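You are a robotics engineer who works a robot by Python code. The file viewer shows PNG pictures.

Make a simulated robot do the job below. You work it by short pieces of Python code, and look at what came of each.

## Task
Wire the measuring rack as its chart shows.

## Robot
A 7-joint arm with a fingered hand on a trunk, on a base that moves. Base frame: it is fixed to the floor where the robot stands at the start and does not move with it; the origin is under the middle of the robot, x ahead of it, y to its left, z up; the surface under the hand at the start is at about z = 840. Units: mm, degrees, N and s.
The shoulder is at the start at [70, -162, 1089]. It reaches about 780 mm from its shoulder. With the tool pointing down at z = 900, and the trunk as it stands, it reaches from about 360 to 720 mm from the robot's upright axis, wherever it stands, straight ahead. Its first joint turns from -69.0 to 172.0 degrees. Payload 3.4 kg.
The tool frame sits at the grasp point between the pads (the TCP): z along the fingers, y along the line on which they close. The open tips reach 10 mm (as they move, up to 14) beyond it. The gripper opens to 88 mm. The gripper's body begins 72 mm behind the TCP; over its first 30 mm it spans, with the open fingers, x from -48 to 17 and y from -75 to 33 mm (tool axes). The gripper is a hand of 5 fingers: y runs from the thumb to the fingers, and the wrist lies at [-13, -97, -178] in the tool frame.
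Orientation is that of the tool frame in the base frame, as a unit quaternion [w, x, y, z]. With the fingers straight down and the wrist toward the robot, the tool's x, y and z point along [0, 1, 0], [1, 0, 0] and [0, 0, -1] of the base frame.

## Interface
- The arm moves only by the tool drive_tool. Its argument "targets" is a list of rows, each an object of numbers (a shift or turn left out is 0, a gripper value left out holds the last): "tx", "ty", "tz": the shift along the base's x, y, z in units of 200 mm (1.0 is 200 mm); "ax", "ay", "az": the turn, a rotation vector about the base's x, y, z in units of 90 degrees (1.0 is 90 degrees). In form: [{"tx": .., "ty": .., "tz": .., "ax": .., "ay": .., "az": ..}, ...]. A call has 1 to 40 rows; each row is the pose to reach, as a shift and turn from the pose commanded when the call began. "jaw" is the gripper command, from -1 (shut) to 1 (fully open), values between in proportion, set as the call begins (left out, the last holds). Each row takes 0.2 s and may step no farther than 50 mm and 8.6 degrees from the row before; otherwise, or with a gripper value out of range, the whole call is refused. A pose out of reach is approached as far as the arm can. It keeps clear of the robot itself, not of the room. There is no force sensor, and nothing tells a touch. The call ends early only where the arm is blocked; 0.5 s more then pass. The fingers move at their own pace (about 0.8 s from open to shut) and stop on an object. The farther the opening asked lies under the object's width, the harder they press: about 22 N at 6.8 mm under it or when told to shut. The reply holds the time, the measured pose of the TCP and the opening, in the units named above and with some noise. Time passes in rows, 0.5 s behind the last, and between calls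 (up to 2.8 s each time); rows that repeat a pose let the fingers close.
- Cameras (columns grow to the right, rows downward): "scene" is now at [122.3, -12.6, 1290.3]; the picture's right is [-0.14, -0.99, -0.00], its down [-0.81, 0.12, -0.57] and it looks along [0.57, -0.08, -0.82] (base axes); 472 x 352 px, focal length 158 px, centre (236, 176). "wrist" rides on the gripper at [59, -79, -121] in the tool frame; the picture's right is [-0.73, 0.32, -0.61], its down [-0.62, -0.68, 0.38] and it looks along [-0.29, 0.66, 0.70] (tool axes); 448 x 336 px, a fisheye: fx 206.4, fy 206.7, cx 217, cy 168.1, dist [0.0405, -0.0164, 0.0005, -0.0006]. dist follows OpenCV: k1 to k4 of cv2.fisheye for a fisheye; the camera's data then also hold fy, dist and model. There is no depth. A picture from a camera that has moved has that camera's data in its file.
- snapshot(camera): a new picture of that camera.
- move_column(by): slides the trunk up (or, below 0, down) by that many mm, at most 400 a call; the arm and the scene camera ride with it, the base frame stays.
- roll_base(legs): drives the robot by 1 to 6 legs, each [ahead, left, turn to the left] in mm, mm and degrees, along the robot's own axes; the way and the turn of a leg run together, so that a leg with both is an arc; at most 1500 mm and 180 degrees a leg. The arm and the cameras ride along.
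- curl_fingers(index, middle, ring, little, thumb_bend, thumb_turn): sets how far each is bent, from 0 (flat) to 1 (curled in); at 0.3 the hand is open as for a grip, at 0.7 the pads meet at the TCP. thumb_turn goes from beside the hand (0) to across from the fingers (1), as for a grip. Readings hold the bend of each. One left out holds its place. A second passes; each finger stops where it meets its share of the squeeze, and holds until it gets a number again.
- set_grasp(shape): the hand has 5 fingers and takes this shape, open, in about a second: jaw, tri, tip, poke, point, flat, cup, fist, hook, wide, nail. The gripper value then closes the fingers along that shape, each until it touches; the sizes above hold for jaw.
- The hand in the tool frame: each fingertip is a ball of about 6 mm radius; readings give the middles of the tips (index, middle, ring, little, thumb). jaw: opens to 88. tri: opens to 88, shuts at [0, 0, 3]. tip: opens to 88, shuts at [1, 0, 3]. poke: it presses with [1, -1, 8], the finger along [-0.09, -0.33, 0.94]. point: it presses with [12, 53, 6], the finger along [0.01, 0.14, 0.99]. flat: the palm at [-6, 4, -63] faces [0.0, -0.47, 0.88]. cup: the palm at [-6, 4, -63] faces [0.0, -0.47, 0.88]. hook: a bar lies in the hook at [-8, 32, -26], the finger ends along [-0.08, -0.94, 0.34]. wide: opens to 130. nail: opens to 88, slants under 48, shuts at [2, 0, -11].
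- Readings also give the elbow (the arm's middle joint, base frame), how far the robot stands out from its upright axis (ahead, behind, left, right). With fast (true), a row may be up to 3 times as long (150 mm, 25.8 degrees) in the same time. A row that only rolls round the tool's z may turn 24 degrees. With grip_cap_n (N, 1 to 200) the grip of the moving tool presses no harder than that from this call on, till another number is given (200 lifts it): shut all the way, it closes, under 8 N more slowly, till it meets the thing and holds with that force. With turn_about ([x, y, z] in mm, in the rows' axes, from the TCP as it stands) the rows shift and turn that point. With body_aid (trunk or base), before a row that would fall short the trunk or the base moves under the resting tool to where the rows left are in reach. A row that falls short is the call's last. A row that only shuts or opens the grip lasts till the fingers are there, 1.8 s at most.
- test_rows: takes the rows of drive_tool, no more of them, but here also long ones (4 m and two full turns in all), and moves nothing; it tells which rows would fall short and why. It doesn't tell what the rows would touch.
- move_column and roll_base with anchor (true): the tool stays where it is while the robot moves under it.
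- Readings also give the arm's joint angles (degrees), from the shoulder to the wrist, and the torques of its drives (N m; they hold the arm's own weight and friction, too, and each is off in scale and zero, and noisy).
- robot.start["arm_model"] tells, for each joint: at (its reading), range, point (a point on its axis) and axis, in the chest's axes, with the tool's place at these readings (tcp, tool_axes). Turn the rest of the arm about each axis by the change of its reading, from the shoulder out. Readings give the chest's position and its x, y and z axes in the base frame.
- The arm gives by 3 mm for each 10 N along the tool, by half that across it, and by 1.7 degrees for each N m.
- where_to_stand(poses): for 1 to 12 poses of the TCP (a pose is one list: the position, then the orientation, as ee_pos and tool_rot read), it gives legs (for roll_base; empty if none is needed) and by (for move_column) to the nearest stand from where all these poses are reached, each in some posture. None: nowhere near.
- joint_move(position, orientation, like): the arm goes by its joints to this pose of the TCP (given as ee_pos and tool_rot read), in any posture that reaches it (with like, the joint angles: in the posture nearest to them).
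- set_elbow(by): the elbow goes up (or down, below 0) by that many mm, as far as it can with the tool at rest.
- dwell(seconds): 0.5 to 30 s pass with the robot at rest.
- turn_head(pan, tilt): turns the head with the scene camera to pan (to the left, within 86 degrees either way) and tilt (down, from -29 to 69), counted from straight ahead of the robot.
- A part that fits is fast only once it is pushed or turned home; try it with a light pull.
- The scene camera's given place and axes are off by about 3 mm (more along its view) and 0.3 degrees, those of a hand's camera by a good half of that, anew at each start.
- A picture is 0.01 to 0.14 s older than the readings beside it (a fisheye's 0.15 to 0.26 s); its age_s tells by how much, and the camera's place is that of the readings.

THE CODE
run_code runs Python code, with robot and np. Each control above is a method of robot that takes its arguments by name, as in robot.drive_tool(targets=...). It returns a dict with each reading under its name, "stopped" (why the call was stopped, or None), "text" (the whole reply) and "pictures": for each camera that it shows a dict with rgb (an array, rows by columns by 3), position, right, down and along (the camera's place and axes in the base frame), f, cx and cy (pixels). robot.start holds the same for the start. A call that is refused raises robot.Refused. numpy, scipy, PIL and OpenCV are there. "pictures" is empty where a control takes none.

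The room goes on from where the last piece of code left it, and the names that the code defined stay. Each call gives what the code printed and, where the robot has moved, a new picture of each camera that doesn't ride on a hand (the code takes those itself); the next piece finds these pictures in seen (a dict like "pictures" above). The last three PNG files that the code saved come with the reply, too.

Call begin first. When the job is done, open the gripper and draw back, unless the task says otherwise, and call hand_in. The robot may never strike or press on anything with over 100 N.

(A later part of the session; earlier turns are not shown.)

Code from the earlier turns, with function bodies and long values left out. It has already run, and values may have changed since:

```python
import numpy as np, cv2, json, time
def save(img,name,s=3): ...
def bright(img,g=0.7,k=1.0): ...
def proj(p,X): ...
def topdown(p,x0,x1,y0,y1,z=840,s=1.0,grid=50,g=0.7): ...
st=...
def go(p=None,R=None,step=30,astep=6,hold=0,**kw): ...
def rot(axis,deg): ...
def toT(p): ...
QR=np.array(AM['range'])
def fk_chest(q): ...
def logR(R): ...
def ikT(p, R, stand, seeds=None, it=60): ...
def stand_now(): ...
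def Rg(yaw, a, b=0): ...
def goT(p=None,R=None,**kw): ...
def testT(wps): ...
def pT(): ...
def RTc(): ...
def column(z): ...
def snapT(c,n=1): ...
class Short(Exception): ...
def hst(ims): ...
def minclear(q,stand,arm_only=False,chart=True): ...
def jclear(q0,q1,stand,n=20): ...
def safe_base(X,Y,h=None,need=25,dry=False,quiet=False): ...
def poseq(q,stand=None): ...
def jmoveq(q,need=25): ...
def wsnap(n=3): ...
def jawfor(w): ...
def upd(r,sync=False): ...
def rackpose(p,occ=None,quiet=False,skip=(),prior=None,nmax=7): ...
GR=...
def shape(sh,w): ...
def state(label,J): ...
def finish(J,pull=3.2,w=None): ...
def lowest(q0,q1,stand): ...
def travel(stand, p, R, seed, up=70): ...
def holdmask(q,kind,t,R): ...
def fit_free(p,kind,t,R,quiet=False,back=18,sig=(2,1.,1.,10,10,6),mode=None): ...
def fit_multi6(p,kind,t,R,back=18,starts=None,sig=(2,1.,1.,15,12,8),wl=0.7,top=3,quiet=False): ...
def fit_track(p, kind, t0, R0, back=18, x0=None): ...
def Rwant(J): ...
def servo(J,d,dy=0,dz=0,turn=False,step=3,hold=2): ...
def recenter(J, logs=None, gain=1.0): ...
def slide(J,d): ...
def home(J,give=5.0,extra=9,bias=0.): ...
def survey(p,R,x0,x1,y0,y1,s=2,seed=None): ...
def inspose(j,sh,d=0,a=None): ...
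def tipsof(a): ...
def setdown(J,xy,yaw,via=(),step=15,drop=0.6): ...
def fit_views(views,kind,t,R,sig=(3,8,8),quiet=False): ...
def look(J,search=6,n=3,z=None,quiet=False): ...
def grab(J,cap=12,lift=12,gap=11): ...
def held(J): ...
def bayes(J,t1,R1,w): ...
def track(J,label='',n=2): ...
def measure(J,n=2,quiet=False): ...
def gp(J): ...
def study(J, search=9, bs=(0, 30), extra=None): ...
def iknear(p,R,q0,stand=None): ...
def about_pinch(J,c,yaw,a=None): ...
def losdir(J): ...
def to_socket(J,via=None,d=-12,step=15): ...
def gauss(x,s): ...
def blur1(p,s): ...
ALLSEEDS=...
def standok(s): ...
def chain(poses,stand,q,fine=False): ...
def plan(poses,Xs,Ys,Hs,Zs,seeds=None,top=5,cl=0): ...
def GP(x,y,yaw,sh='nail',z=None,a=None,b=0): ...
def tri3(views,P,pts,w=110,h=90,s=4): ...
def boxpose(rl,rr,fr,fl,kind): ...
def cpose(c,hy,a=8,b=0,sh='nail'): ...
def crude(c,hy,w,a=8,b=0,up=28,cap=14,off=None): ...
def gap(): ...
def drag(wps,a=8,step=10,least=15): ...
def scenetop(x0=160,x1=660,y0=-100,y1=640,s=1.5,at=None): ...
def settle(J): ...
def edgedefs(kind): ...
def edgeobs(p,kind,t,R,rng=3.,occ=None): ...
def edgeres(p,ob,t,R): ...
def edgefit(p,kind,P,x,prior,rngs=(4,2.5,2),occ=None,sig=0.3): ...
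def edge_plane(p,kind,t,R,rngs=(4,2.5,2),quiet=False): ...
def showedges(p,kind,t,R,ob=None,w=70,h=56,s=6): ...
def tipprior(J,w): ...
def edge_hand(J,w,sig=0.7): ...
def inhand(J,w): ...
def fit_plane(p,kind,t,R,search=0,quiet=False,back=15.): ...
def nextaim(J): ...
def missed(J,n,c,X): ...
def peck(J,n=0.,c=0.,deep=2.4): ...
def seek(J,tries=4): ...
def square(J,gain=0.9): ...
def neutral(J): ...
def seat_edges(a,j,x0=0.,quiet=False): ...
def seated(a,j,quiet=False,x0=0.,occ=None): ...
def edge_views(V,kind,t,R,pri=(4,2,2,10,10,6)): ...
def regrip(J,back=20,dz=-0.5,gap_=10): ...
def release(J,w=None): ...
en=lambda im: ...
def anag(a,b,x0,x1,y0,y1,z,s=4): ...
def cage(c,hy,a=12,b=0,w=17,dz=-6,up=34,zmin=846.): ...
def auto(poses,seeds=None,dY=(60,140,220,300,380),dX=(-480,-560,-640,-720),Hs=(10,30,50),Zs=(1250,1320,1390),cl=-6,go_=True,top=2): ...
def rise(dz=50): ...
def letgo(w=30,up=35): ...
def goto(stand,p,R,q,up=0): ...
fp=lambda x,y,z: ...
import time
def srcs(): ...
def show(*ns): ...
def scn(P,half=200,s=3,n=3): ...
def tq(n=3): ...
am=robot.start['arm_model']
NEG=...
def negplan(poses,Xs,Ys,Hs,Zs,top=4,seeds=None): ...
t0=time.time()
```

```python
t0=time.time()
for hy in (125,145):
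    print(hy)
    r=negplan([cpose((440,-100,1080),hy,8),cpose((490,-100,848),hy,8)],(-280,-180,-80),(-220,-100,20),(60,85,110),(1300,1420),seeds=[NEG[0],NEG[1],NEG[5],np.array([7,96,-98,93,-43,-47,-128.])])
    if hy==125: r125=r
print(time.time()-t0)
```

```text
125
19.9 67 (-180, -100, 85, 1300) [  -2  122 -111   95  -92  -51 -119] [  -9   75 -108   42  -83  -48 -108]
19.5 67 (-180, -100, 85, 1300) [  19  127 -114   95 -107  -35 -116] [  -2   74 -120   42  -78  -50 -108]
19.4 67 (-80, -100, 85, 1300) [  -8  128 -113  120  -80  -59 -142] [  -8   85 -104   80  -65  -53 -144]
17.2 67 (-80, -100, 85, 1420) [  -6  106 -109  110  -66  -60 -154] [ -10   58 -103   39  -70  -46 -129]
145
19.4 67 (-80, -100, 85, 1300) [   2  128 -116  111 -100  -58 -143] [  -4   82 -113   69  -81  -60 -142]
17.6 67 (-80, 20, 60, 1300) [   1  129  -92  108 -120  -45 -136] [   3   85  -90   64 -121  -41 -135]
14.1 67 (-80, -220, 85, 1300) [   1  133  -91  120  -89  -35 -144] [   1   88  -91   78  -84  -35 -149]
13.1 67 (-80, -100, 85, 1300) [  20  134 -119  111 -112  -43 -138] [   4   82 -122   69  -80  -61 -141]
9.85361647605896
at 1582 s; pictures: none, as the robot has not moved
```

```python
show('safe_jmove','jclear','poseq')
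def jpath(q0,q1,stand=None,n=8):
    s=stand_now() if stand is None else stand; Rc=rot([0,0,1],s[2]); c=np.array([s[0],s[1],s[3]])
    for u in np.linspace(0,1,n+1):
        t,R=fk_chest(q0+(q1-q0)*u)[:2]; t=Rc@t+c; R=Rc@R; print('%.2f'%u,t.round(),'x',R[:,0].round(1),'z',R[:,2].round(1))
q1=r[0][3][0]; jpath(st.q,q1); print(jclear(st.q,q1,stand_now())[0])
```

```text
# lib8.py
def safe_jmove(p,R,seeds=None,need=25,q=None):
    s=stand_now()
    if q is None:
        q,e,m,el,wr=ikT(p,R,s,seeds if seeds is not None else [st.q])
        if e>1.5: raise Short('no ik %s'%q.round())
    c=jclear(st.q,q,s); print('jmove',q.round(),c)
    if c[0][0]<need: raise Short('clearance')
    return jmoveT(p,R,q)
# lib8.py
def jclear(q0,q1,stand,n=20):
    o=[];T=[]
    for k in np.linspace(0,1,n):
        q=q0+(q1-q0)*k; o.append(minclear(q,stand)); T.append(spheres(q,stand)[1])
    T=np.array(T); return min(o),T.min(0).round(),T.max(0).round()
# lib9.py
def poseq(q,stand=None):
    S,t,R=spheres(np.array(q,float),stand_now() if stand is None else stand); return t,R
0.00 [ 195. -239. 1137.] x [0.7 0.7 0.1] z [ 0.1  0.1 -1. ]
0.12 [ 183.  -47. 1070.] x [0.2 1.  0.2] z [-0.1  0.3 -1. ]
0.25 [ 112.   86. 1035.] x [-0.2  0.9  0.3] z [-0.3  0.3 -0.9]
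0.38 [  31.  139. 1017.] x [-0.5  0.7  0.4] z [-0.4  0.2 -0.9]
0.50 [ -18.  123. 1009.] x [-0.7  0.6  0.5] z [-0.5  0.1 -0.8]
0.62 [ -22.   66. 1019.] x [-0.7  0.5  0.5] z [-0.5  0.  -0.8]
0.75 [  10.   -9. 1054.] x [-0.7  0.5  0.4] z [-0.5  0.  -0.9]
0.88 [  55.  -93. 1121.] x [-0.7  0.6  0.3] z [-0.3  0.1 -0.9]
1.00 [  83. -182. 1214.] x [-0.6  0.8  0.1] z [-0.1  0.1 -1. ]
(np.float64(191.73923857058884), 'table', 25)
at 1582 s; pictures: none, as the robot has not moved
```

```python
open('lib47.py','w').write('''
def glide(q1,n=None,run=True,need=20,lift=0):
    # posture change in short joint moves, the hand near a straight line
    q0=st.q.copy(); q1=np.array(q1,float); s=stand_now(); t0,R0=fk_chest(q0)[:2]; t1,R1=fk_chest(q1)[:2]
    def dev(a,b):
        ta,tb=fk_chest(a)[0],fk_chest(b)[0]
        return max(np.linalg.norm(fk_chest(a+(b-a)*u)[0]-(ta+(tb-ta)*u)) for u in (.25,.5,.75))
    def mid(a,b):
        q=(a+b)/2; T=(fk_chest(a)[0]+fk_chest(b)[0])/2
        for k in range(25):
            t,Rr,P,A=fk_chest(q); Jv=np.cross(A,t-P).T/200; Jw=A.T*0.25; Jm=np.vstack([Jv,Jw]); e=np.r_[(T-t)/200,0,0,0]
            dq=Jm.T@np.linalg.solve(Jm@Jm.T+4e-3*np.eye(6),e); q=np.clip(q+np.degrees(np.clip(dq,-.2,.2)),QR[:,0]+9,QR[:,1]-9)
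        return q
    Q=[q0,q1]
    for it in range(3):
        N=[Q[0]]
        for a,b in zip(Q,Q[1:]):
            if dev(a,b)>55: N.append(mid(a,b))
            N.append(b)
        Q=N
    for a,b in zip(Q,Q[1:]):
        c=jclear(a,b,s,8); t,R=poseq(b,s)
        if not run: print(b.round(),t.round(),'z',R[:,2].round(1),'dev %.0f'%dev(a,b),round(c[0][0]),c[0][1],'low',c[1][2])
        if c[0][0]<need: raise Short('clearance %s'%(c,))
    if run:
        import io,contextlib
        for b in Q[1:]:
            with contextlib.redirect_stdout(io.StringIO()): jmoveq(b,need=need-5)
            if np.abs(st.q-b).max()>25: print('posture differs',st.q.round(),b.round())
    return Q
def scn(P,half=200,n=3):
    sc=snapT('scene',n); u=proj(sc,np.array([P],float))[0]; d=np.linalg.norm(np.array(P)-sc['position']); h=int(half*158/d)
    x0,y0=int(max(u[0]-h*1.3,0)),int(max(u[1]-h,0)); im=bright(sc['rgb'][y0:y0+2*h,x0:x0+int(2.6*h)]); k=600/im.shape[0]
    return cv2.resize(im,None,fx=k,fy=k,interpolation=cv2.INTER_CUBIC)
def wv(n=2,k=1.786):
    st.w=wsnap(n); return cv2.resize(bright(st.w['rgb']),None,fx=k,fy=k,interpolation=cv2.INTER_CUBIC)
''')
exec(open('lib47.py').read())
Q=glide(q1,run=False); show('jmoveT')
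```

```text
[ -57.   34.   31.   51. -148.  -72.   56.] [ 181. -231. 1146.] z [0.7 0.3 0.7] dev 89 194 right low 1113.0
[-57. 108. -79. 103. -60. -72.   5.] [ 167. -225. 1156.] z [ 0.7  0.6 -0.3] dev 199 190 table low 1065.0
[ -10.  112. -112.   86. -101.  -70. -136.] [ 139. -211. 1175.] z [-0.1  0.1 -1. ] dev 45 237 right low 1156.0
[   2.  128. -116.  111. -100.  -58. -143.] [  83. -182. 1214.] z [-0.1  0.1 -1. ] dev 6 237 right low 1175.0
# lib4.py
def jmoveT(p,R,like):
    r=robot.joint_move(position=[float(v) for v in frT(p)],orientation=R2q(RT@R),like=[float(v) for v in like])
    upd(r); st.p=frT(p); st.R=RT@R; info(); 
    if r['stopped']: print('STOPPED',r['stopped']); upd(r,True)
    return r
at 1582 s; pictures: none, as the robot has not moved
```

```python
open('lib48.py','w').write('''
from scipy.optimize import least_squares
from scipy.spatial.transform import Rotation as Rot
def glide(q1,n=None,run=True,need=20,Q=None):
    # posture change in short joint moves, the hand near a straight line
    q0=st.q.copy(); q1=np.array(q1,float); s=stand_now(); t0,R0=fk_chest(q0)[:2]; t1,R1=fk_chest(q1)[:2]; w=logR(R1@R0.T)
    def dev(a,b):
        ta,tb=fk_chest(a)[0],fk_chest(b)[0]
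        return max(np.linalg.norm(fk_chest(a+(b-a)*u)[0]-(ta+(tb-ta)*u)) for u in (.25,.5,.75))
    if Q is None:
        n=n or (1 if dev(q0,q1)<60 else 2 if dev(q0,q1)<170 else 3); U=np.arange(1,n)/n; Q=[q0,q1]
        if n>1:
            def f(x):
                X=np.vstack([q0,x.reshape(-1,7),q1]); r=[(np.diff(X,axis=0)*np.array([1,1,1,1,.6,.6,.6])).ravel()/25]
                for u,q in zip(U,X[1:-1]):
                    t,R=fk_chest(q)[:2]; r+= [(t-(t0+(t1-t0)*u))/30,np.degrees(logR(R@(Rot.from_rotvec(w*u).as_matrix()@R0).T))/14]
                return np.concatenate(r)
            lo=np.tile(QR[:,0]+9,n-1); hi=np.tile(QR[:,1]-9,n-1); x0=np.clip(np.concatenate([q0+(q1-q0)*u for u in U]),lo+.1,hi-.1)
            x=least_squares(f,x0,bounds=(lo,hi),max_nfev=40).x; Q=[q0]+list(x.reshape(-1,7))+[q1]
    for a,b in zip(Q,Q[1:]):
        c=jclear(a,b,s,8); t,R=poseq(b,s)
        if not run: print(b.round(),t.round(),'z',R[:,2].round(1),'dev %.0f'%dev(a,b),round(c[0][0]),c[0][1],'low',c[1][2])
        if c[0][0]<need: raise Short('clearance %s'%(c,))
    if run:
        import io,contextlib
        for b in Q[1:]:
            with contextlib.redirect_stdout(io.StringIO()): r=jmoveq(b,need=need-5)
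            if r['stopped']: raise Short('stopped %s'%r['stopped'])
            if np.abs(st.q-b).max()>25: print('posture differs',st.q.round(),b.round())
    return Q
''')
exec(open('lib48.py').read())
t0=time.time(); Q=glide(q1,run=False); print(time.time()-t0)
```

```text
[-37. 120. -64.  95. -96.  14. -76.] [ 180. -202. 1126.] z [-0.3 -0.3 -0.9] dev 299 151 table low 978.0
[ -15.  125. -100.  106.  -89.  -39. -115.] [ 130. -196. 1187.] z [-0.2  0.  -1. ] dev 9 276 table low 1126.0
[   2.  128. -116.  111. -100.  -58. -143.] [  83. -182. 1214.] z [-0.1  0.1 -1. ] dev 2 270 right low 1187.0
0.4638855457305908
at 1582 s; pictures: none, as the robot has not moved
```

```python
s_=open('lib48.py').read()
s_=s_.replace("for u,q in zip(U,X[1:-1]):","for u,q in list(zip(U,X[1:-1]))+list(zip((np.arange(n)+.5)/n,(X[1:]+X[:-1])/2)):").replace("else 2 if dev(q0,q1)<170 else 3)","else 2 if dev(q0,q1)<170 else 3 if dev(q0,q1)<300 else 4)")
open('lib48.py','w').write(s_); exec(s_)
t0=time.time(); Q=glide(q1,run=False); print(time.time()-t0)
for q in Q: print(fk_chest(q)[2][3].round())
```

```text
[ -57.   95.  -11.   72. -119.   72.  -68.] [ 242. -221. 1100.] z [-0.1 -0.6 -0.8] dev 136 171 table low 1021.0
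[-23. 127. -90. 104. -87. -20. -95.] [ 153. -210. 1183.] z [-0.3 -0.  -1. ] dev 68 222 table low 1072.0
[  -8.  125. -109.  109.  -86.  -52. -130.] [ 114. -194. 1196.] z [-0.1  0.1 -1. ] dev 3 283 right low 1183.0
[   2.  128. -116.  111. -100.  -58. -143.] [  83. -182. 1214.] z [-0.1  0.1 -1. ] dev 1 270 right low 1196.0
1.7026569843292236
[-141. -355. -119.]
[ 102. -468.  -11.]
[ 132. -424.  150.]
[  80. -429.  154.]
[  51. -419.  170.]
at 1582 s; pictures: none, as the robot has not moved
```

```python
upd(robot.set_elbow(by=280),True); print(st.q.round(),fk_chest(st.q)[2][3].round(),pT(),gap())
Q=glide(q1,run=False)
```

```text
[ -65.   35.   68.  101. -146.   71.  -98.] [-143. -359. -108.] [ 195.65 -236.38 1133.6 ] 24.06034081221628
[ -57.   95.  -11.   73. -120.   72.  -66.] [ 241. -218. 1101.] z [-0.1 -0.6 -0.8] dev 136 169 table low 1019.0
[-23. 127. -90. 104. -87. -20. -95.] [ 153. -208. 1183.] z [-0.3 -0.  -1. ] dev 67 223 table low 1073.0
[  -7.  125. -109.  109.  -86.  -52. -130.] [ 114. -192. 1196.] z [-0.1  0.1 -1. ] dev 3 285 right low 1183.0
[   2.  128. -116.  111. -100.  -58. -143.] [  83. -180. 1214.] z [-0.1  0.1 -1. ] dev 1 272 right low 1196.0
at 1582 s; pictures: scene
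```

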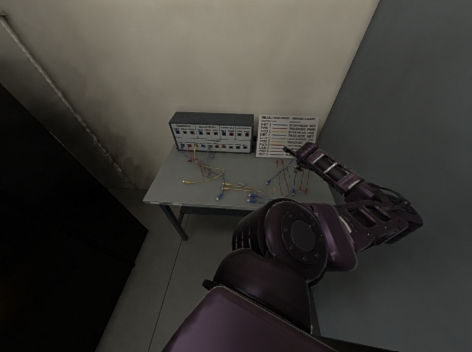

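```python
glide(q1,Q=Q); print(st.q.round(),pT(),gap())
safe_base(-80,-100,85,quiet=True,need=15); print(stand_now(),pT(),gap())
save(hst([wv(),scn((400,0,840),260)]),'a.png',1)
```

```text
Traceback (most recent call last):
  File "code261", line 1, in <module>
    glide(q1,Q=Q); print(st.q.round(),pT(),gap())
    ~~~~~^^^^^^^^
Refused: it found no way there; nothing moved
at 1582 s; pictures: scene
```

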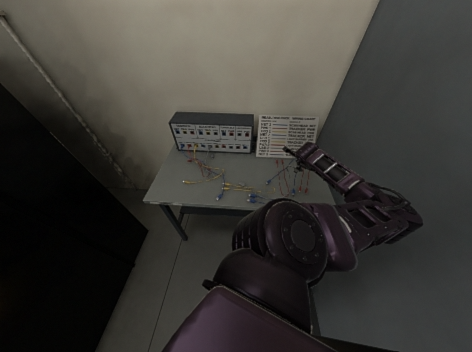

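```python
open('lib49.py','w').write('''
def qdev(a,b):
    ta,tb=fk_chest(a)[0],fk_chest(b)[0]; T=[fk_chest(a+(b-a)*u)[0] for u in (.25,.5,.75)]
    return max(np.linalg.norm(t-(ta+(tb-ta)*u)) for t,u in zip(T,(.25,.5,.75))), min(ta[2],tb[2])-min(t[2] for t in T)
def qsplit(a,b,depth=0):
    d,sink=qdev(a,b)
    if (d<90 and sink<32) or depth>=3: return [b]
    t0,R0=fk_chest(a)[:2]; t1,R1=fk_chest(b)[:2]; Rm=Rot.from_rotvec(logR(R1@R0.T)/2).as_matrix()@R0; wq=np.array([1,1,1,1,.6,.6,.6])/25
    def f(q):
        t,R=fk_chest(q)[:2]; return np.r_[(q-a)*wq,(q-b)*wq,(t-(t0+t1)/2)/35,np.degrees(logR(R@Rm.T))/16]
    lo,hi=QR[:,0]+6,QR[:,1]-6; m=least_squares(f,np.clip((a+b)/2,lo+.1,hi-.1),bounds=(lo,hi),max_nfev=40).x
    return qsplit(a,m,depth+1)+qsplit(m,b,depth+1)
def glide(q1,run=True,need=20,Q=None):
    s=stand_now(); Q=[st.q.copy()]+([np.array(q1,float)] if Q is None else list(Q[1:])); Q=[Q[0]]+[q for a,b in zip(Q,Q[1:]) for q in qsplit(a,b)]
    for a,b in zip(Q,Q[1:]):
        c=jclear(a,b,s,8); t,R=poseq(b,s)
        if not run: print(b.round(),t.round(),'z',R[:,2].round(1),'dev',np.round(qdev(a,b)),round(c[0][0]),c[0][1],'low',c[1][2])
        if c[0][0]<need: raise Short('clearance %s'%(c,))
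    if run:
        import io,contextlib
        for b in Q[1:]:
            with contextlib.redirect_stdout(io.StringIO()): r=jmoveq(b,need=need-5)
            if r['stopped']: raise Short('stopped %s'%r['stopped'])
            if np.abs(st.q-b).max()>25: print('posture differs',st.q.round(),b.round())
    return Q
''')
exec(open('lib49.py').read())
Q2=glide(q1,run=False); print(); Q3=glide(q1,run=False,Q=Q)
```

```text
[ -60.   59.   41.   81. -145.   75.  -96.] [ 224. -205. 1067.] z [-0.2 -0.2 -1. ] dev [20. -5.] 217 table low 1067.0
[ -52.   93.   -9.   77. -116.   74.  -83.] [ 200. -186. 1077.] z [-0.3 -0.6 -0.7] dev [49. 26.] 191 table low 1041.0
[-31. 122. -69.  99. -97.   5. -92.] [ 162. -186. 1131.] z [-0.4 -0.3 -0.9] dev [43. 13.] 213 table low 1063.0
[   2.  128. -116.  111. -100.  -58. -143.] [  83. -180. 1214.] z [-0.1  0.1 -1. ] dev [  8. -15.] 272 right low 1131.0

[ -60.   60.   40.   78. -150.   75.  -87.] [ 246. -222. 1080.] z [-0.  -0.3 -1. ] dev [23.  1.] 228 table low 1078.0
[ -57.   95.  -11.   73. -120.   72.  -66.] [ 241. -218. 1101.] z [-0.1 -0.6 -0.8] dev [49. 24.] 205 table low 1055.0
[-23. 127. -90. 104. -87. -20. -95.] [ 153. -208. 1183.] z [-0.3 -0.  -1. ] dev [67. 27.] 223 table low 1073.0
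[  -7.  125. -109.  109.  -86.  -52. -130.] [ 114. -192. 1196.] z [-0.1  0.1 -1. ] dev [ 3. -1.] 285 right low 1183.0
[   2.  128. -116.  111. -100.  -58. -143.] [  83. -180. 1214.] z [-0.1  0.1 -1. ] dev [ 1. -5.] 272 right low 1196.0
at 1582 s; pictures: none, as the robot has not moved
```

```python
glide(q1); print(st.q.round(),pT(),gap())
safe_base(-80,-100,85,quiet=True,need=15); print(stand_now(),pT(),gap())
save(hst([wv(),scn((400,0,840),260)]),'a.png',1)
```

```text
Traceback (most recent call last):
  File "code263", line 1, in <module>
    glide(q1); print(st.q.round(),pT(),gap())
    ~~~~~^^^^
Refused: it found no way there; nothing moved
at 1590 s; pictures: scene
```

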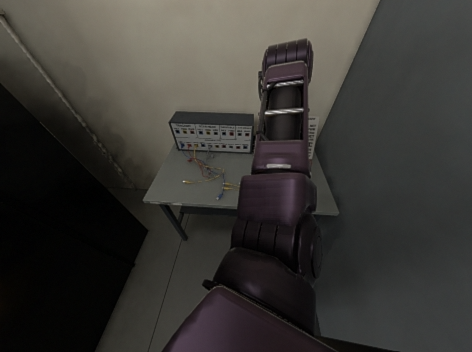

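```python
print(st.q.round(),pT(),gap(),stand_now()); print(RTc().round(2))
save(hst([wv()]),'a.png',1)
```

```text
[-29. 122. -70. 100. -96.   6. -94.] [ 163.12 -185.18 1131.95] 24.294855422496344 [-425.22  -42.54   69.3  1440.9 ]
[[ 0.03  0.93 -0.36]
 [ 0.94 -0.15 -0.31]
 [-0.35 -0.33 -0.88]]
at 1590 s; pictures: a.png
```

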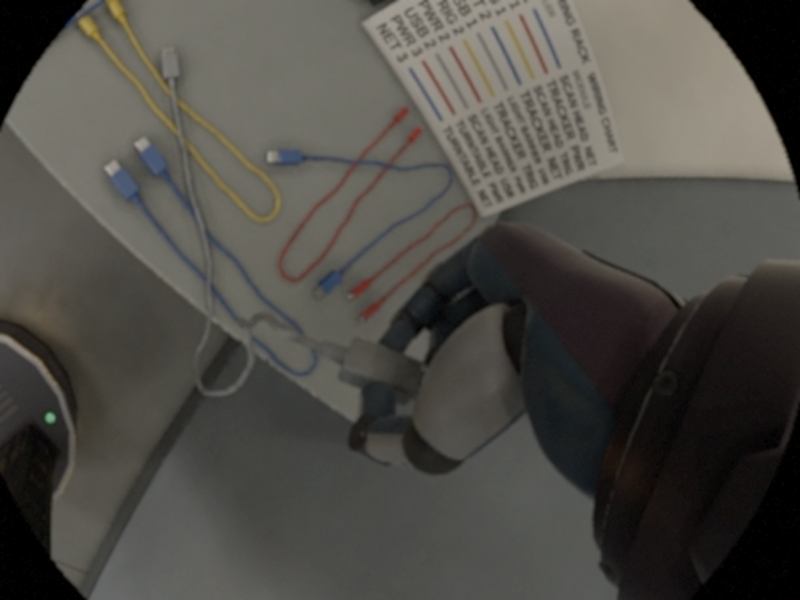

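```python
stn=(-80,-100,85,1440); p,R=cpose((480,-100,1130),140,8)
q1,e,m=ikT(p,R,stn,[np.array([-10,100,-100,88,-88,-55,-135.])])[:3]; print(q1.round(),e,m)
glide(q1,run=False); glide(q1); print(st.q.round(),pT(),gap())
safe_base(-80,-100,85,quiet=True,need=15); print(stand_now(),pT(),gap())
save(hst([wv(),scn((400,0,840),260)]),'a.png',1)
```

```text
[ -11.  108. -108.   97.  -84.  -62. -143.] 2.2830276736853793e-13 18.66309048472469
[ -11.  108. -108.   97.  -84.  -62. -143.] [ 117. -193. 1120.] z [-0.1  0.1 -1. ] dev [18.  8.] 264 table low 1111.0
Traceback (most recent call last):
  File "code265", line 3, in <module>
    glide(q1,run=False); glide(q1); print(st.q.round(),pT(),gap())
                         ~~~~~^^^^
Refused: it found no way there; nothing moved
at 1590 s; pictures: scene
```

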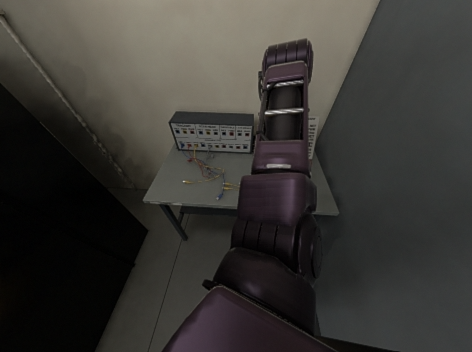

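```python
show('testT')
for hy in (90,105,124):
    try: print(hy,testT([(np.array([130,-190,1120.]),Rg(hy,8))]))
    except Exception as e: print(hy,repr(e))
```

```text
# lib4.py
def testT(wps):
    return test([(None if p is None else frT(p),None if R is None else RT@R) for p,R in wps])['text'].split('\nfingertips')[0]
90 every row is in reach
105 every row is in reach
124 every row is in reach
at 1590 s; pictures: scene
```

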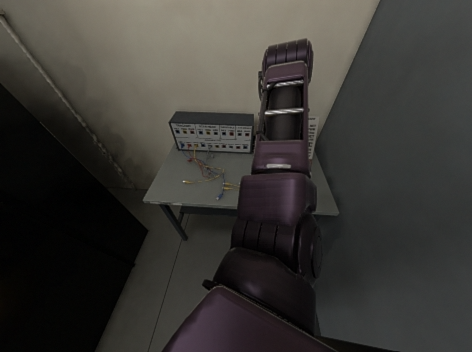

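```python
goT(np.array([140,-190,1120.]),Rg(100,8),step=15,astep=5,hold=1,quiet=True); print(st.q.round(),gap())
goT(np.array([140,-190,1120.]),Rg(124,8),step=15,astep=5,hold=1,quiet=True); print(st.q.round(),gap())
save(hst([wv()]),'a.png',1)
```

```text
[  69.  136. -125.  105. -158.    6.  -86.] 23.23058329013716
[  59.  128. -128.   93. -142.  -22. -113.] 23.23058329013716
at 1594 s; pictures: scene, a.png
```

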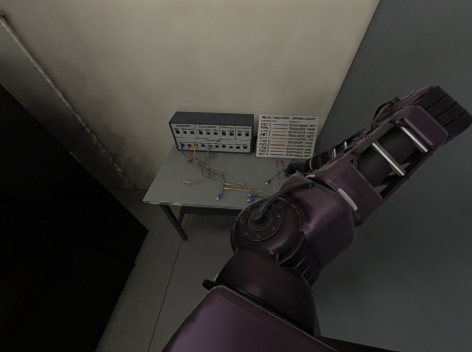

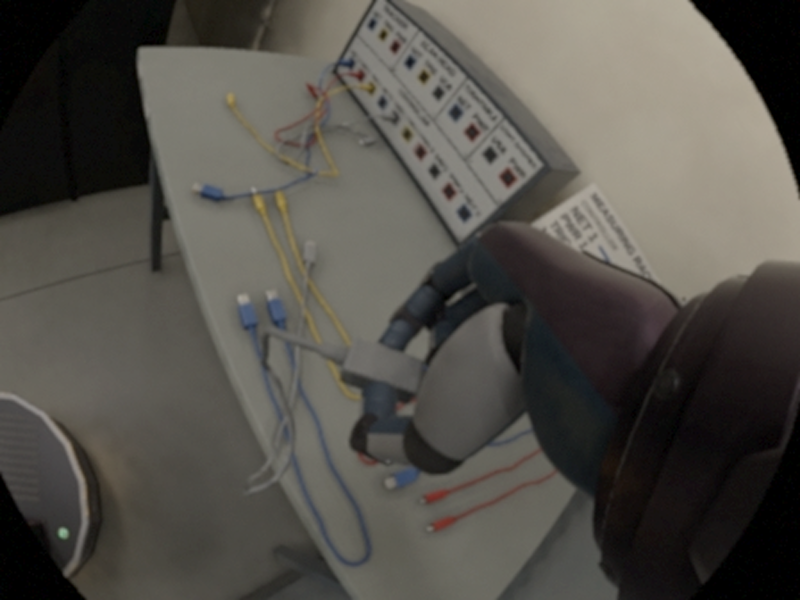

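```python
print(toT(np.array(st.last['elbow'])),minclear(st.q,stand_now()))
rise(70); print(st.q.round(),pT(),minclear(st.q,stand_now()))
safe_base(-90,-90,85,quiet=True,need=25); print(stand_now(),pT(),gap())
save(hst([wv()]),'a.png',1)
```

```text
[ -67.34 -266.75 1515.4 ] (np.float64(262.12939038412134), 'right', 5)
[  41.  133. -117.   98. -139.  -27. -109.] [ 140. -190. 1190.] (np.float64(267.52290119746124), 'right', 11)
[ -82.2   -95.55   84.88 1441.7 ] [ 504.68  -85.3  1190.8 ] 23.6898712533437
at 1600 s; pictures: scene, a.png
```

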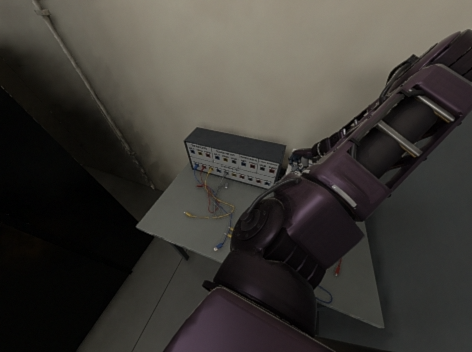

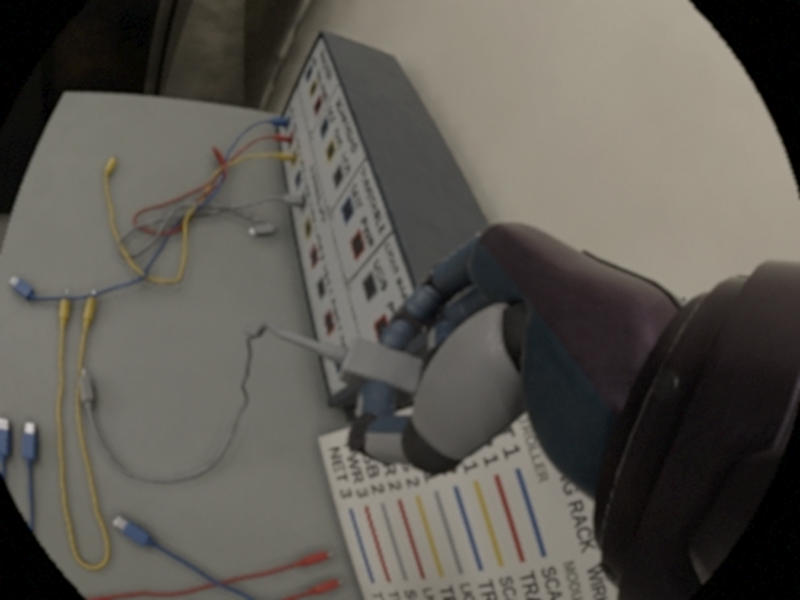

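```python
column(1340); print(pT(),st.q.round())
try:
    drag([((480,-20,1040),140),((440,50,960),145),((440,110,900),150),((490,118,870),152)],a=8,step=18,least=18)
except Short as e: print(e)
print(st.q.round(),minclear(st.q,stand_now()))
save(hst([wv()]),'a.png',1)
```

```text
t 1602.2 posT [ 503.2  -85.1 1090.3] err [0. 0. 0.] rerr [0. 0. 0.] q [  41  133 -117   98 -139  -28 -109] elb [ 312 -196 1478] w 8.1 chz 1339.8
[ 503.23  -85.15 1090.3 ] [  41.  133. -117.   98. -139.  -28. -109.]
[ 480  -20 1040] gap 22.6 err [ 1.8  1.  -1.1]
[440  50 960] gap 22.6 err [-0.5 -0.   0.9]
PRETEST would fall short: row 4, 5 (row 4: joint 3, 7 at its end (1 is at the shoulder); short by 14.0 mm and 1.0 degrees; another posture of the arm reaches the last pose; with body_aid the robot looks for a place from which the rows are in reach)
[  91.  122. -138.  104. -142.    9. -124.] (np.float64(101.84443053781695), 'table', 25)
at 1606 s; pictures: scene, a.png
```

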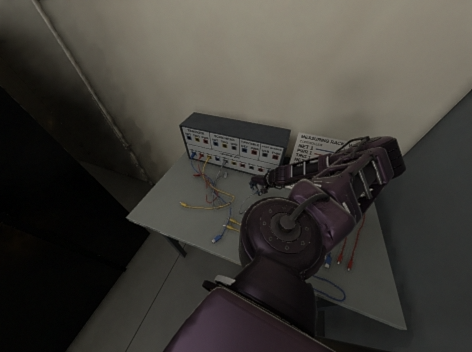

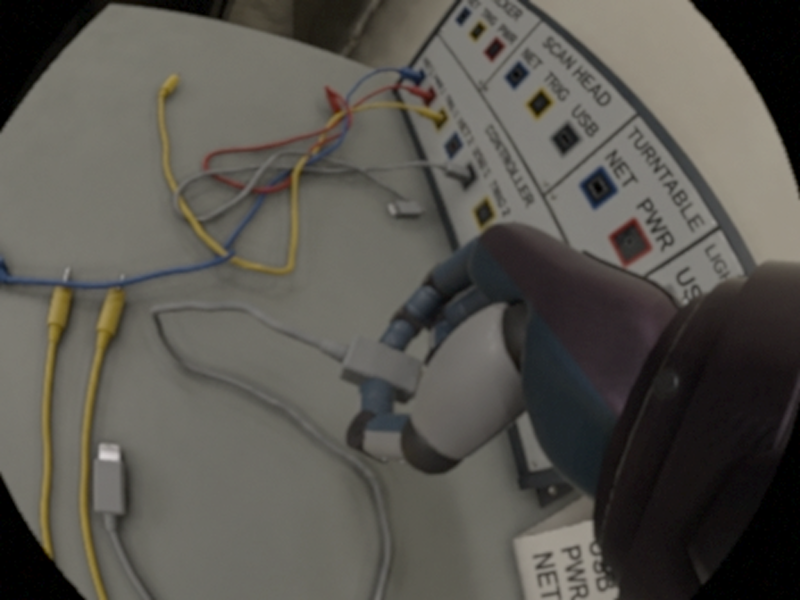

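```python
try:
    drag([((500,85,925),143),((530,100,880),143)],a=8,step=15,least=18)
except Short as e: print(e)
print(st.q.round(),minclear(st.q,stand_now()))
save(hst([wv()]),'a.png',1); a=rackpose(st.w,quiet=True); print(a['off'],len(a['ob']))
```

```text
PRETEST would fall short: row 6 (row 6: joint 3, 7 at its end (1 is at the shoulder); short by 15.0 mm and 0.0 degrees; another posture of the arm reaches the last pose; with body_aid the robot looks for a place from which the rows are in reach)
[  91.  122. -138.  104. -142.    9. -124.] (np.float64(101.84443053781695), 'table', 25)
[-0.14  0.14  0.87] 1
at 1606 s; pictures: scene, a.png
```

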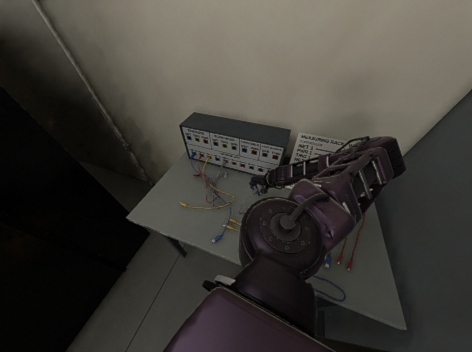

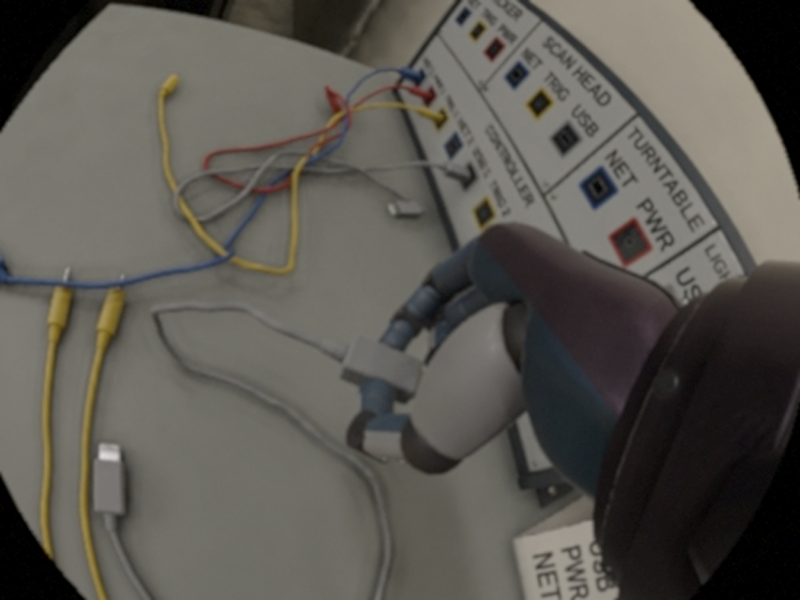

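```python
show('column')
s=stand_now(); safe_base(s[0]+65,s[1]+55,s[2],quiet=True,need=20); print(stand_now(),pT())
s=stand_now(); c=pT()+RTc()@GR['nail']['P']; print(c,minclear(st.q,s-[0,0,0,90]))
upd(robot.move_column(by=-(c[2]-866)),True); c=pT()+RTc()@GR['nail']['P']; print(c,gap())
save(hst([wv()]),'a.png',1); a=rackpose(st.w,quiet=True); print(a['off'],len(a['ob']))
```

```text
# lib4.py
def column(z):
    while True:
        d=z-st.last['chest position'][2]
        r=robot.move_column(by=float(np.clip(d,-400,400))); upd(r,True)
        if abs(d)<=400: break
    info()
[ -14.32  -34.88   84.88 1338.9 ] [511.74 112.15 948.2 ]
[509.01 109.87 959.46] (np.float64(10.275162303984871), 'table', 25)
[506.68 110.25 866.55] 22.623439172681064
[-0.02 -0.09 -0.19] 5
at 1609 s; pictures: scene, a.png
```

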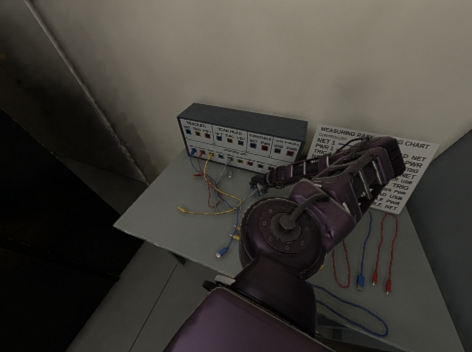

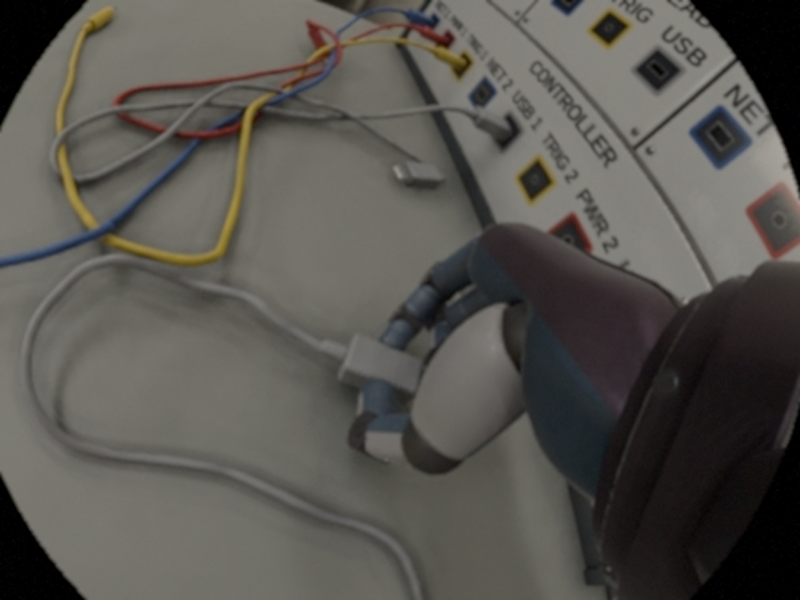

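```python
s=stand_now(); c=pT()+RTc()@GR['nail']['P']
try: goT(pT()+[40,-8,-8],step=8,quiet=True,free=False)
except Short as e: print(e)
c=pT()+RTc()@GR['nail']['P']
try: goT(pT()+[0,0,847.2-c[2]],step=4,hold=2,quiet=True,free=False)
except Short as e: print(e); upd(robot.move_column(by=847.2-c[2]),True)
print(pT()+RTc()@GR['nail']['P'])
go(hold=4,jaw=jawfor(32),quiet=True,free=False); upd(robot.move_column(by=130),True)
im=wv(3); save(hst([im]),'a.png',1); save(topdown(st.w,160,660,-20,560,z=846,s=1.8,grid=50),'b.png',1)
```

```text
[546.68 102.25 847.2 ]
at 1616 s; pictures: scene, a.png, b.png
```

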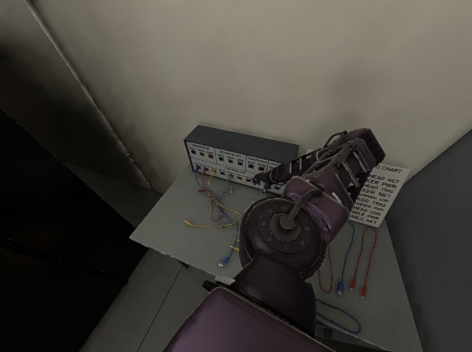

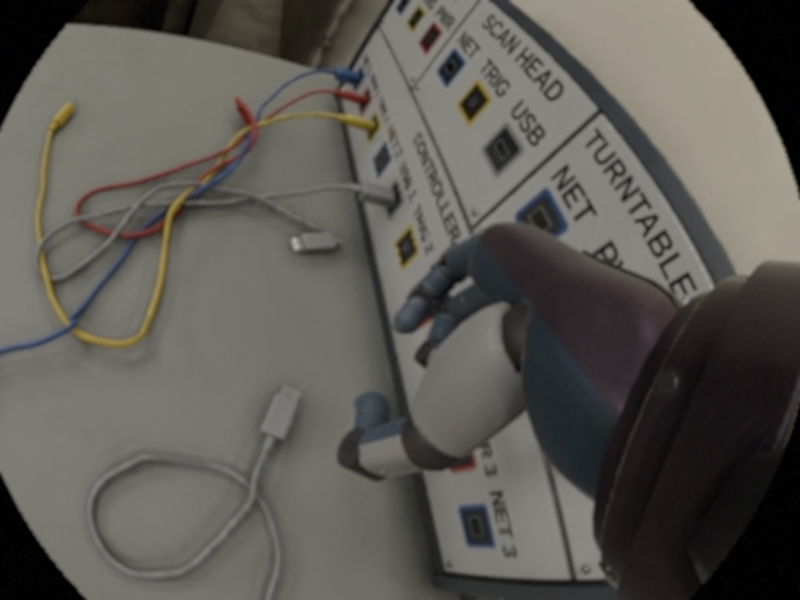

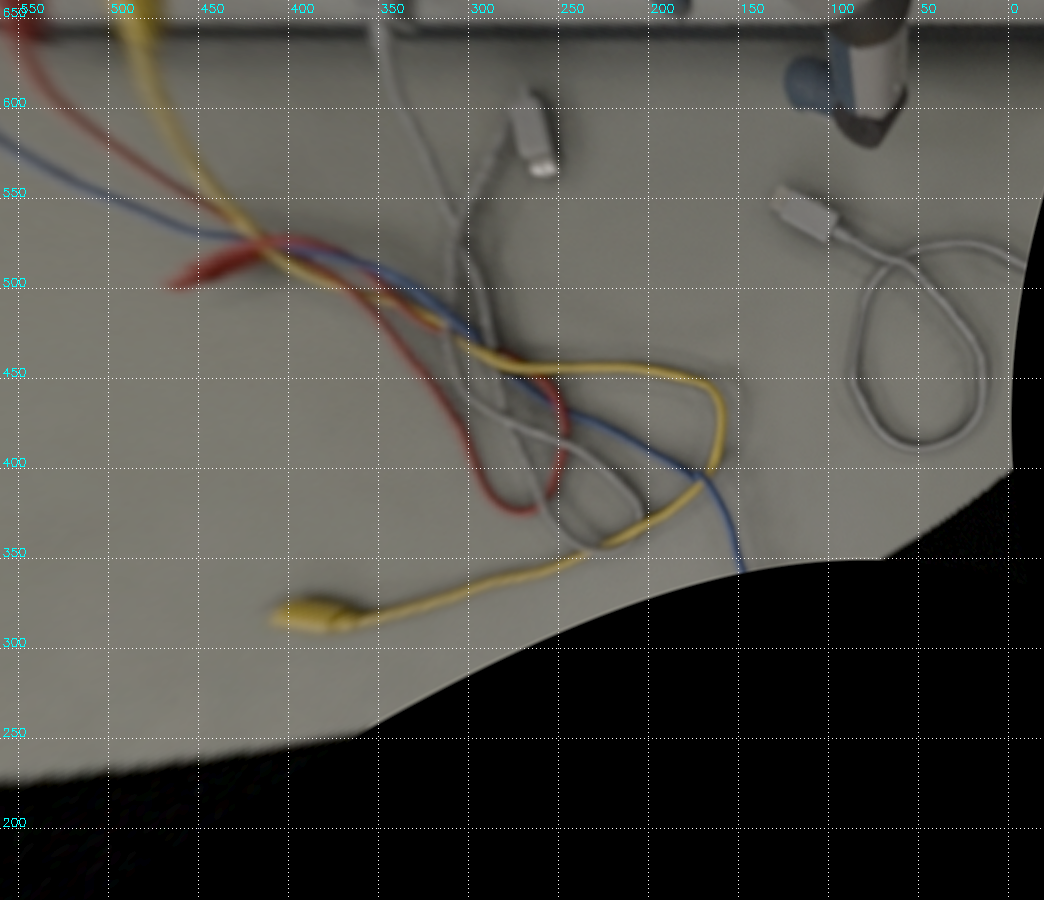

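```python
NEGB=[np.array(s,float) for s in ([30,90,-110,85,-60,-45,-115],[50,80,-120,70,-110,-30,-90])]
pA,RA=GP(237,-56,83,a=34)
poses=[cpose((199,-50,930),83,20),cpose((199,-50,846),83,20),cpose((200,130,900),83,20),cpose((200,310,846),80,20),cpose((200,130,930),83,20),(pA,RA)]
r=negplan(poses,(-520,-440,-360,-280),(-120,-40,40,120),(60,80,100),(1200,1300,1400),seeds=NEGB,top=6)
```

```text
8.8 42 (-440, 120, 80, 1200) [  -7  100 -131   81  -64  -66  -90] [ -33   72 -115   40  -51  -70  -66]
2.6 42 (-280, -40, 100, 1400) [ -23   70 -102   95  -28  -76 -119] [ -24   47 -104   50  -30  -68  -97]
2.3 42 (-360, 40, 100, 1300) [ -43   75 -104   87  -40  -79  -96] [ -42   50 -101   42  -39  -69  -77]
2.0 42 (-360, 40, 100, 1300) [ -41   75 -106   87  -40  -79  -95] [ -42   50 -101   42  -39  -69  -77]
1.0 42 (-360, 40, 80, 1200) [  14  120 -125  113  -60  -50 -126] [ -22   91 -105   87  -55  -74 -100]
0.9 42 (-360, 40, 80, 1200) [  -1  115 -119  113  -58  -58 -120] [ -22   91 -105   87  -55  -74 -100]
at 1616 s; pictures: none, as the robot has not moved
```

```python
S83=(-380,-120,80,1290); Q83=np.array([20,96,-103,93,-48,-42,-126.])
upd(robot.move_column(by=60),True)
s=stand_now(); safe_base(-380,-120,80,quiet=True,need=20); print(stand_now(),pT())
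p,R=cpose((150,-60,960),83,30); q1,e,m=iknear(p,R,Q83,(-380,-120,80,1290)); print(q1.round(),e,m)
glide(q1); column(1290)
save(hst([wv(3)]),'a.png',1); save(topdown(st.w,150,420,-150,260,z=846,s=2.2,grid=20),'b.png',1)
```

```text
[-377.06 -125.39   80.09 1434.9 ] [ 198.09  -32.83 1025.7 ]
[  16.  108. -106.  122.  -34.  -57. -149.] 5.090715567167021e-05 21.61699702359499
t 1625.5 posT [157.  -60.4 950. ] err [0. 0. 0.] rerr [0. 0. 0.] q [  16  109 -106  124  -34  -58 -148] elb [  83 -162 1359] w 34.7 chz 1287.3
at 1626 s; pictures: scene, a.png, b.png
```

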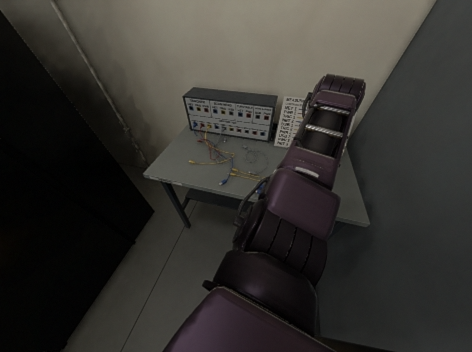

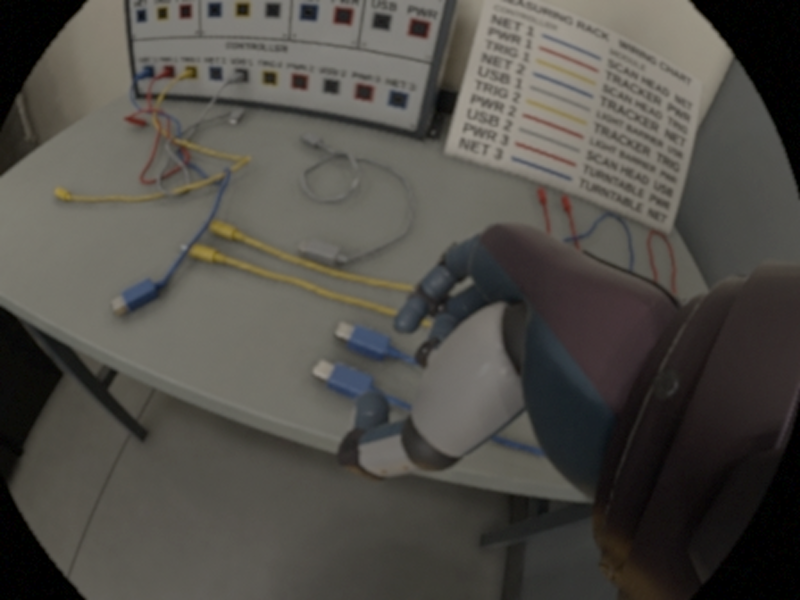

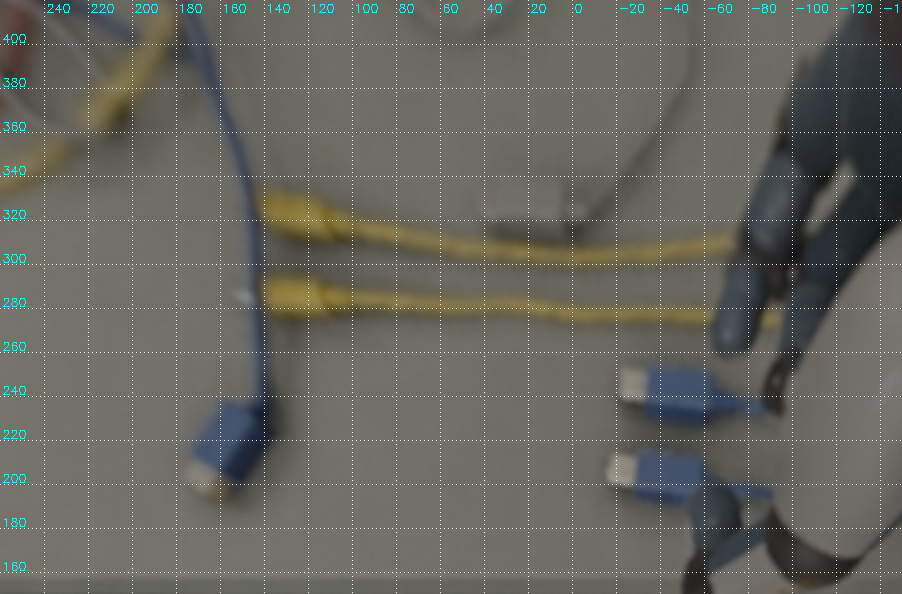

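```python
ims=crude((200.5,-47,846.6),83,28,a=25,up=28,cap=14)
drag([((200,-45,880),83),((205,-10,925),83)],a=25,step=12,least=18)
ims.append(cv2.resize(wv(),None,fx=2/3,fy=2/3)); save(hst(ims),'a.png',1)
```

```text
off [ 0.4 -1.2 -0.7] ix [4.0, 13.8, -12.4] th [1.7, -11.5, -12.0] d 25.4 w 18.1
[200 -45 880] gap 25.7 err [-0.5 -0.9 -1.2]
[205 -10 925] gap 26.9 err [-0.  -2.   0.1]
at 1637 s; pictures: scene, a.png
```

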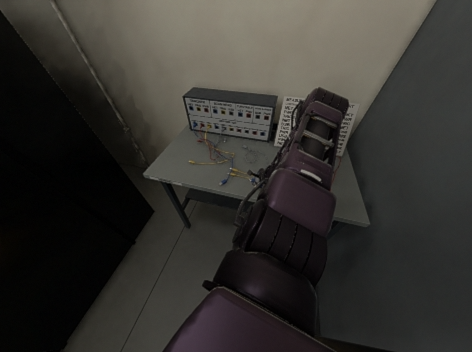

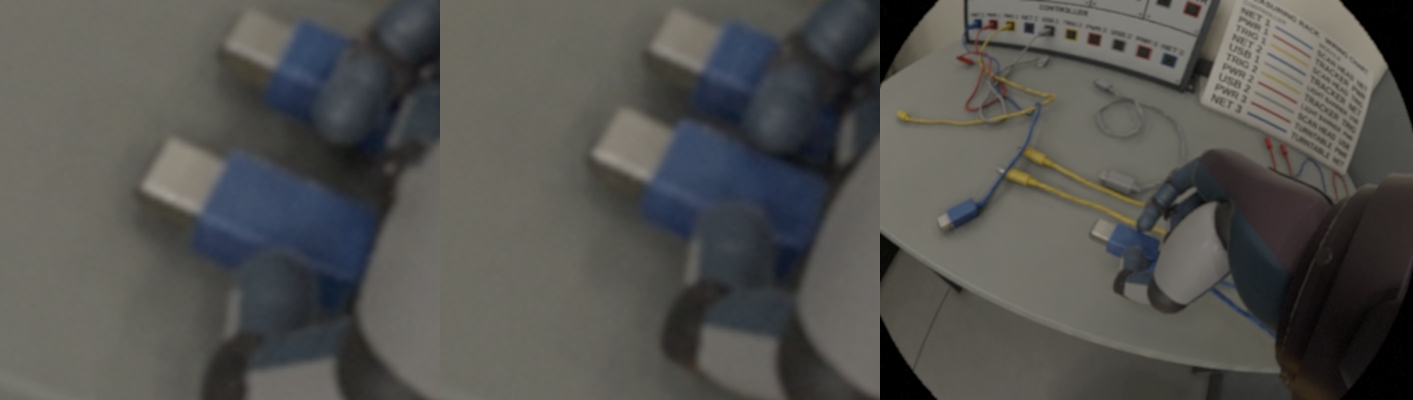

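```python
s=stand_now(); safe_base(s[0]+10,s[1]+345,s[2],quiet=True,need=20); c=pT()+RTc()@GR['nail']['P']; print(c,gap())
im1=wv()
drag([((215,335,870),80),((215,335,847.3),80)],a=25,step=8,least=18)
letgo(30,60)
save(hst([im1,wv()]),'a.png',1); save(scn((300,100,840),300),'b.png',1)
```

```text
[219.56 342.36 925.42] 26.055901442859348
[215 335 870] gap 26.1 err [0.2 1.4 1.5]
[215. 335. 847.] gap 25.2 err [-1.6  2.   1.3]
at 1646 s; pictures: scene, a.png, b.png
```

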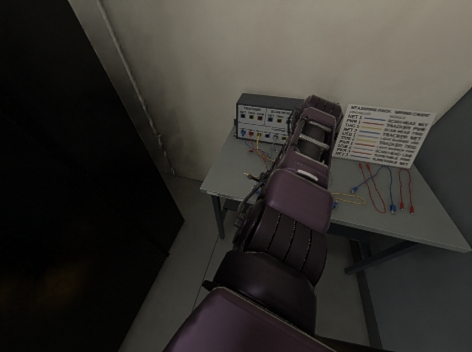

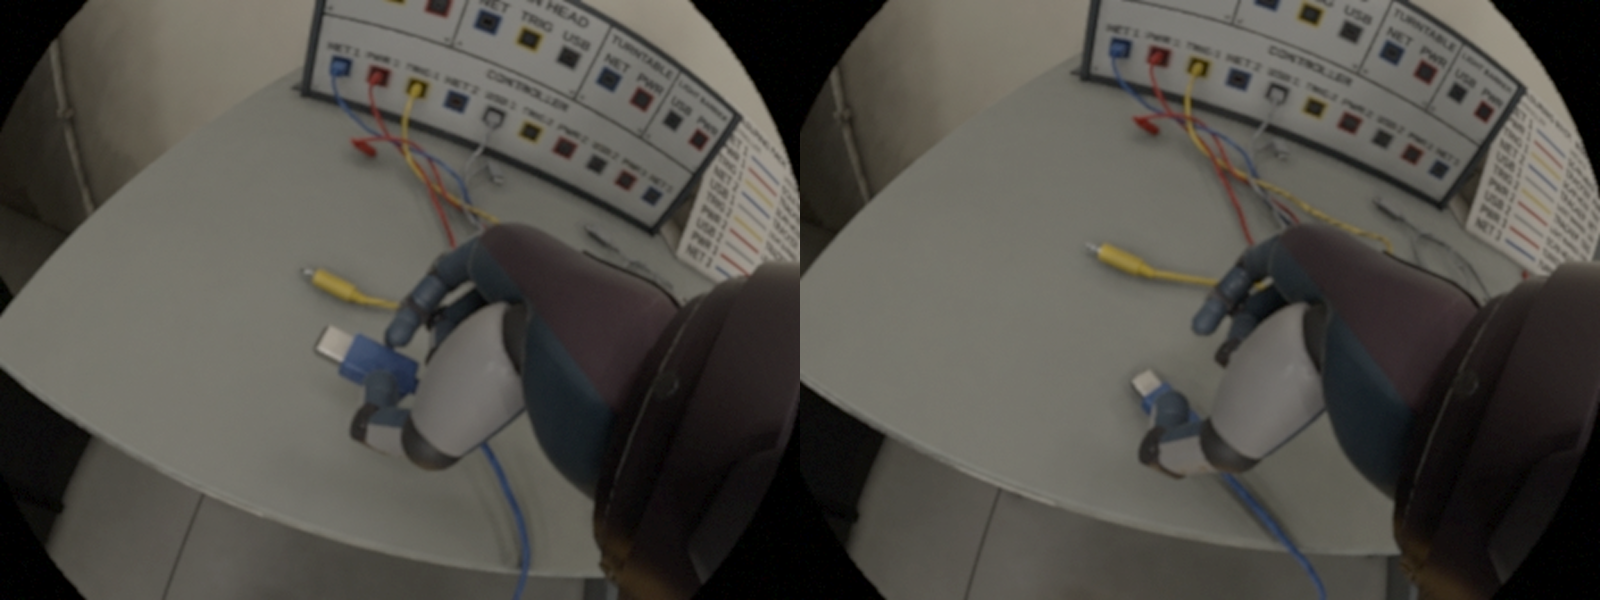

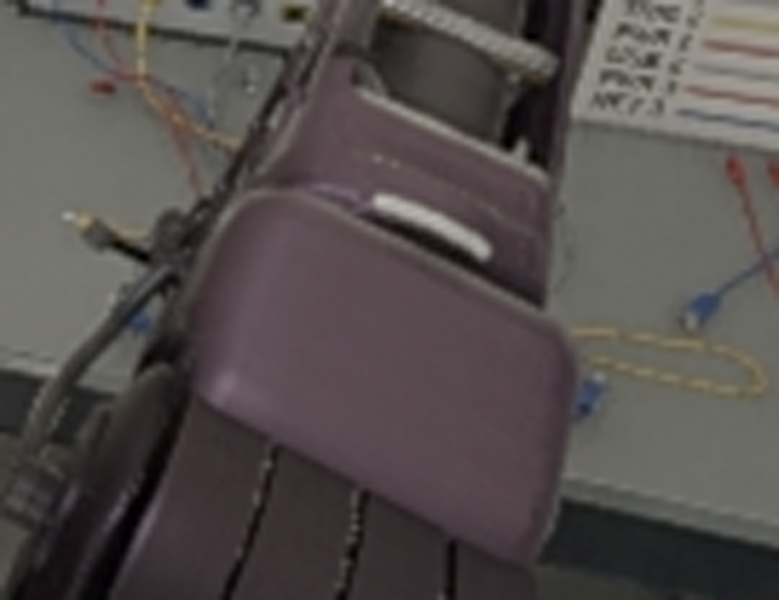

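```python
upd(robot.move_column(by=60),True)
s=stand_now(); safe_base(s[0]-60,s[1]-330,s[2],quiet=True,need=20)
save(hst([wv(3)]),'a.png',1); save(topdown(st.w,60,420,-150,400,z=846,s=1.8,grid=20),'b.png',1)
```

```text
at 1650 s; pictures: scene, a.png, b.png
```

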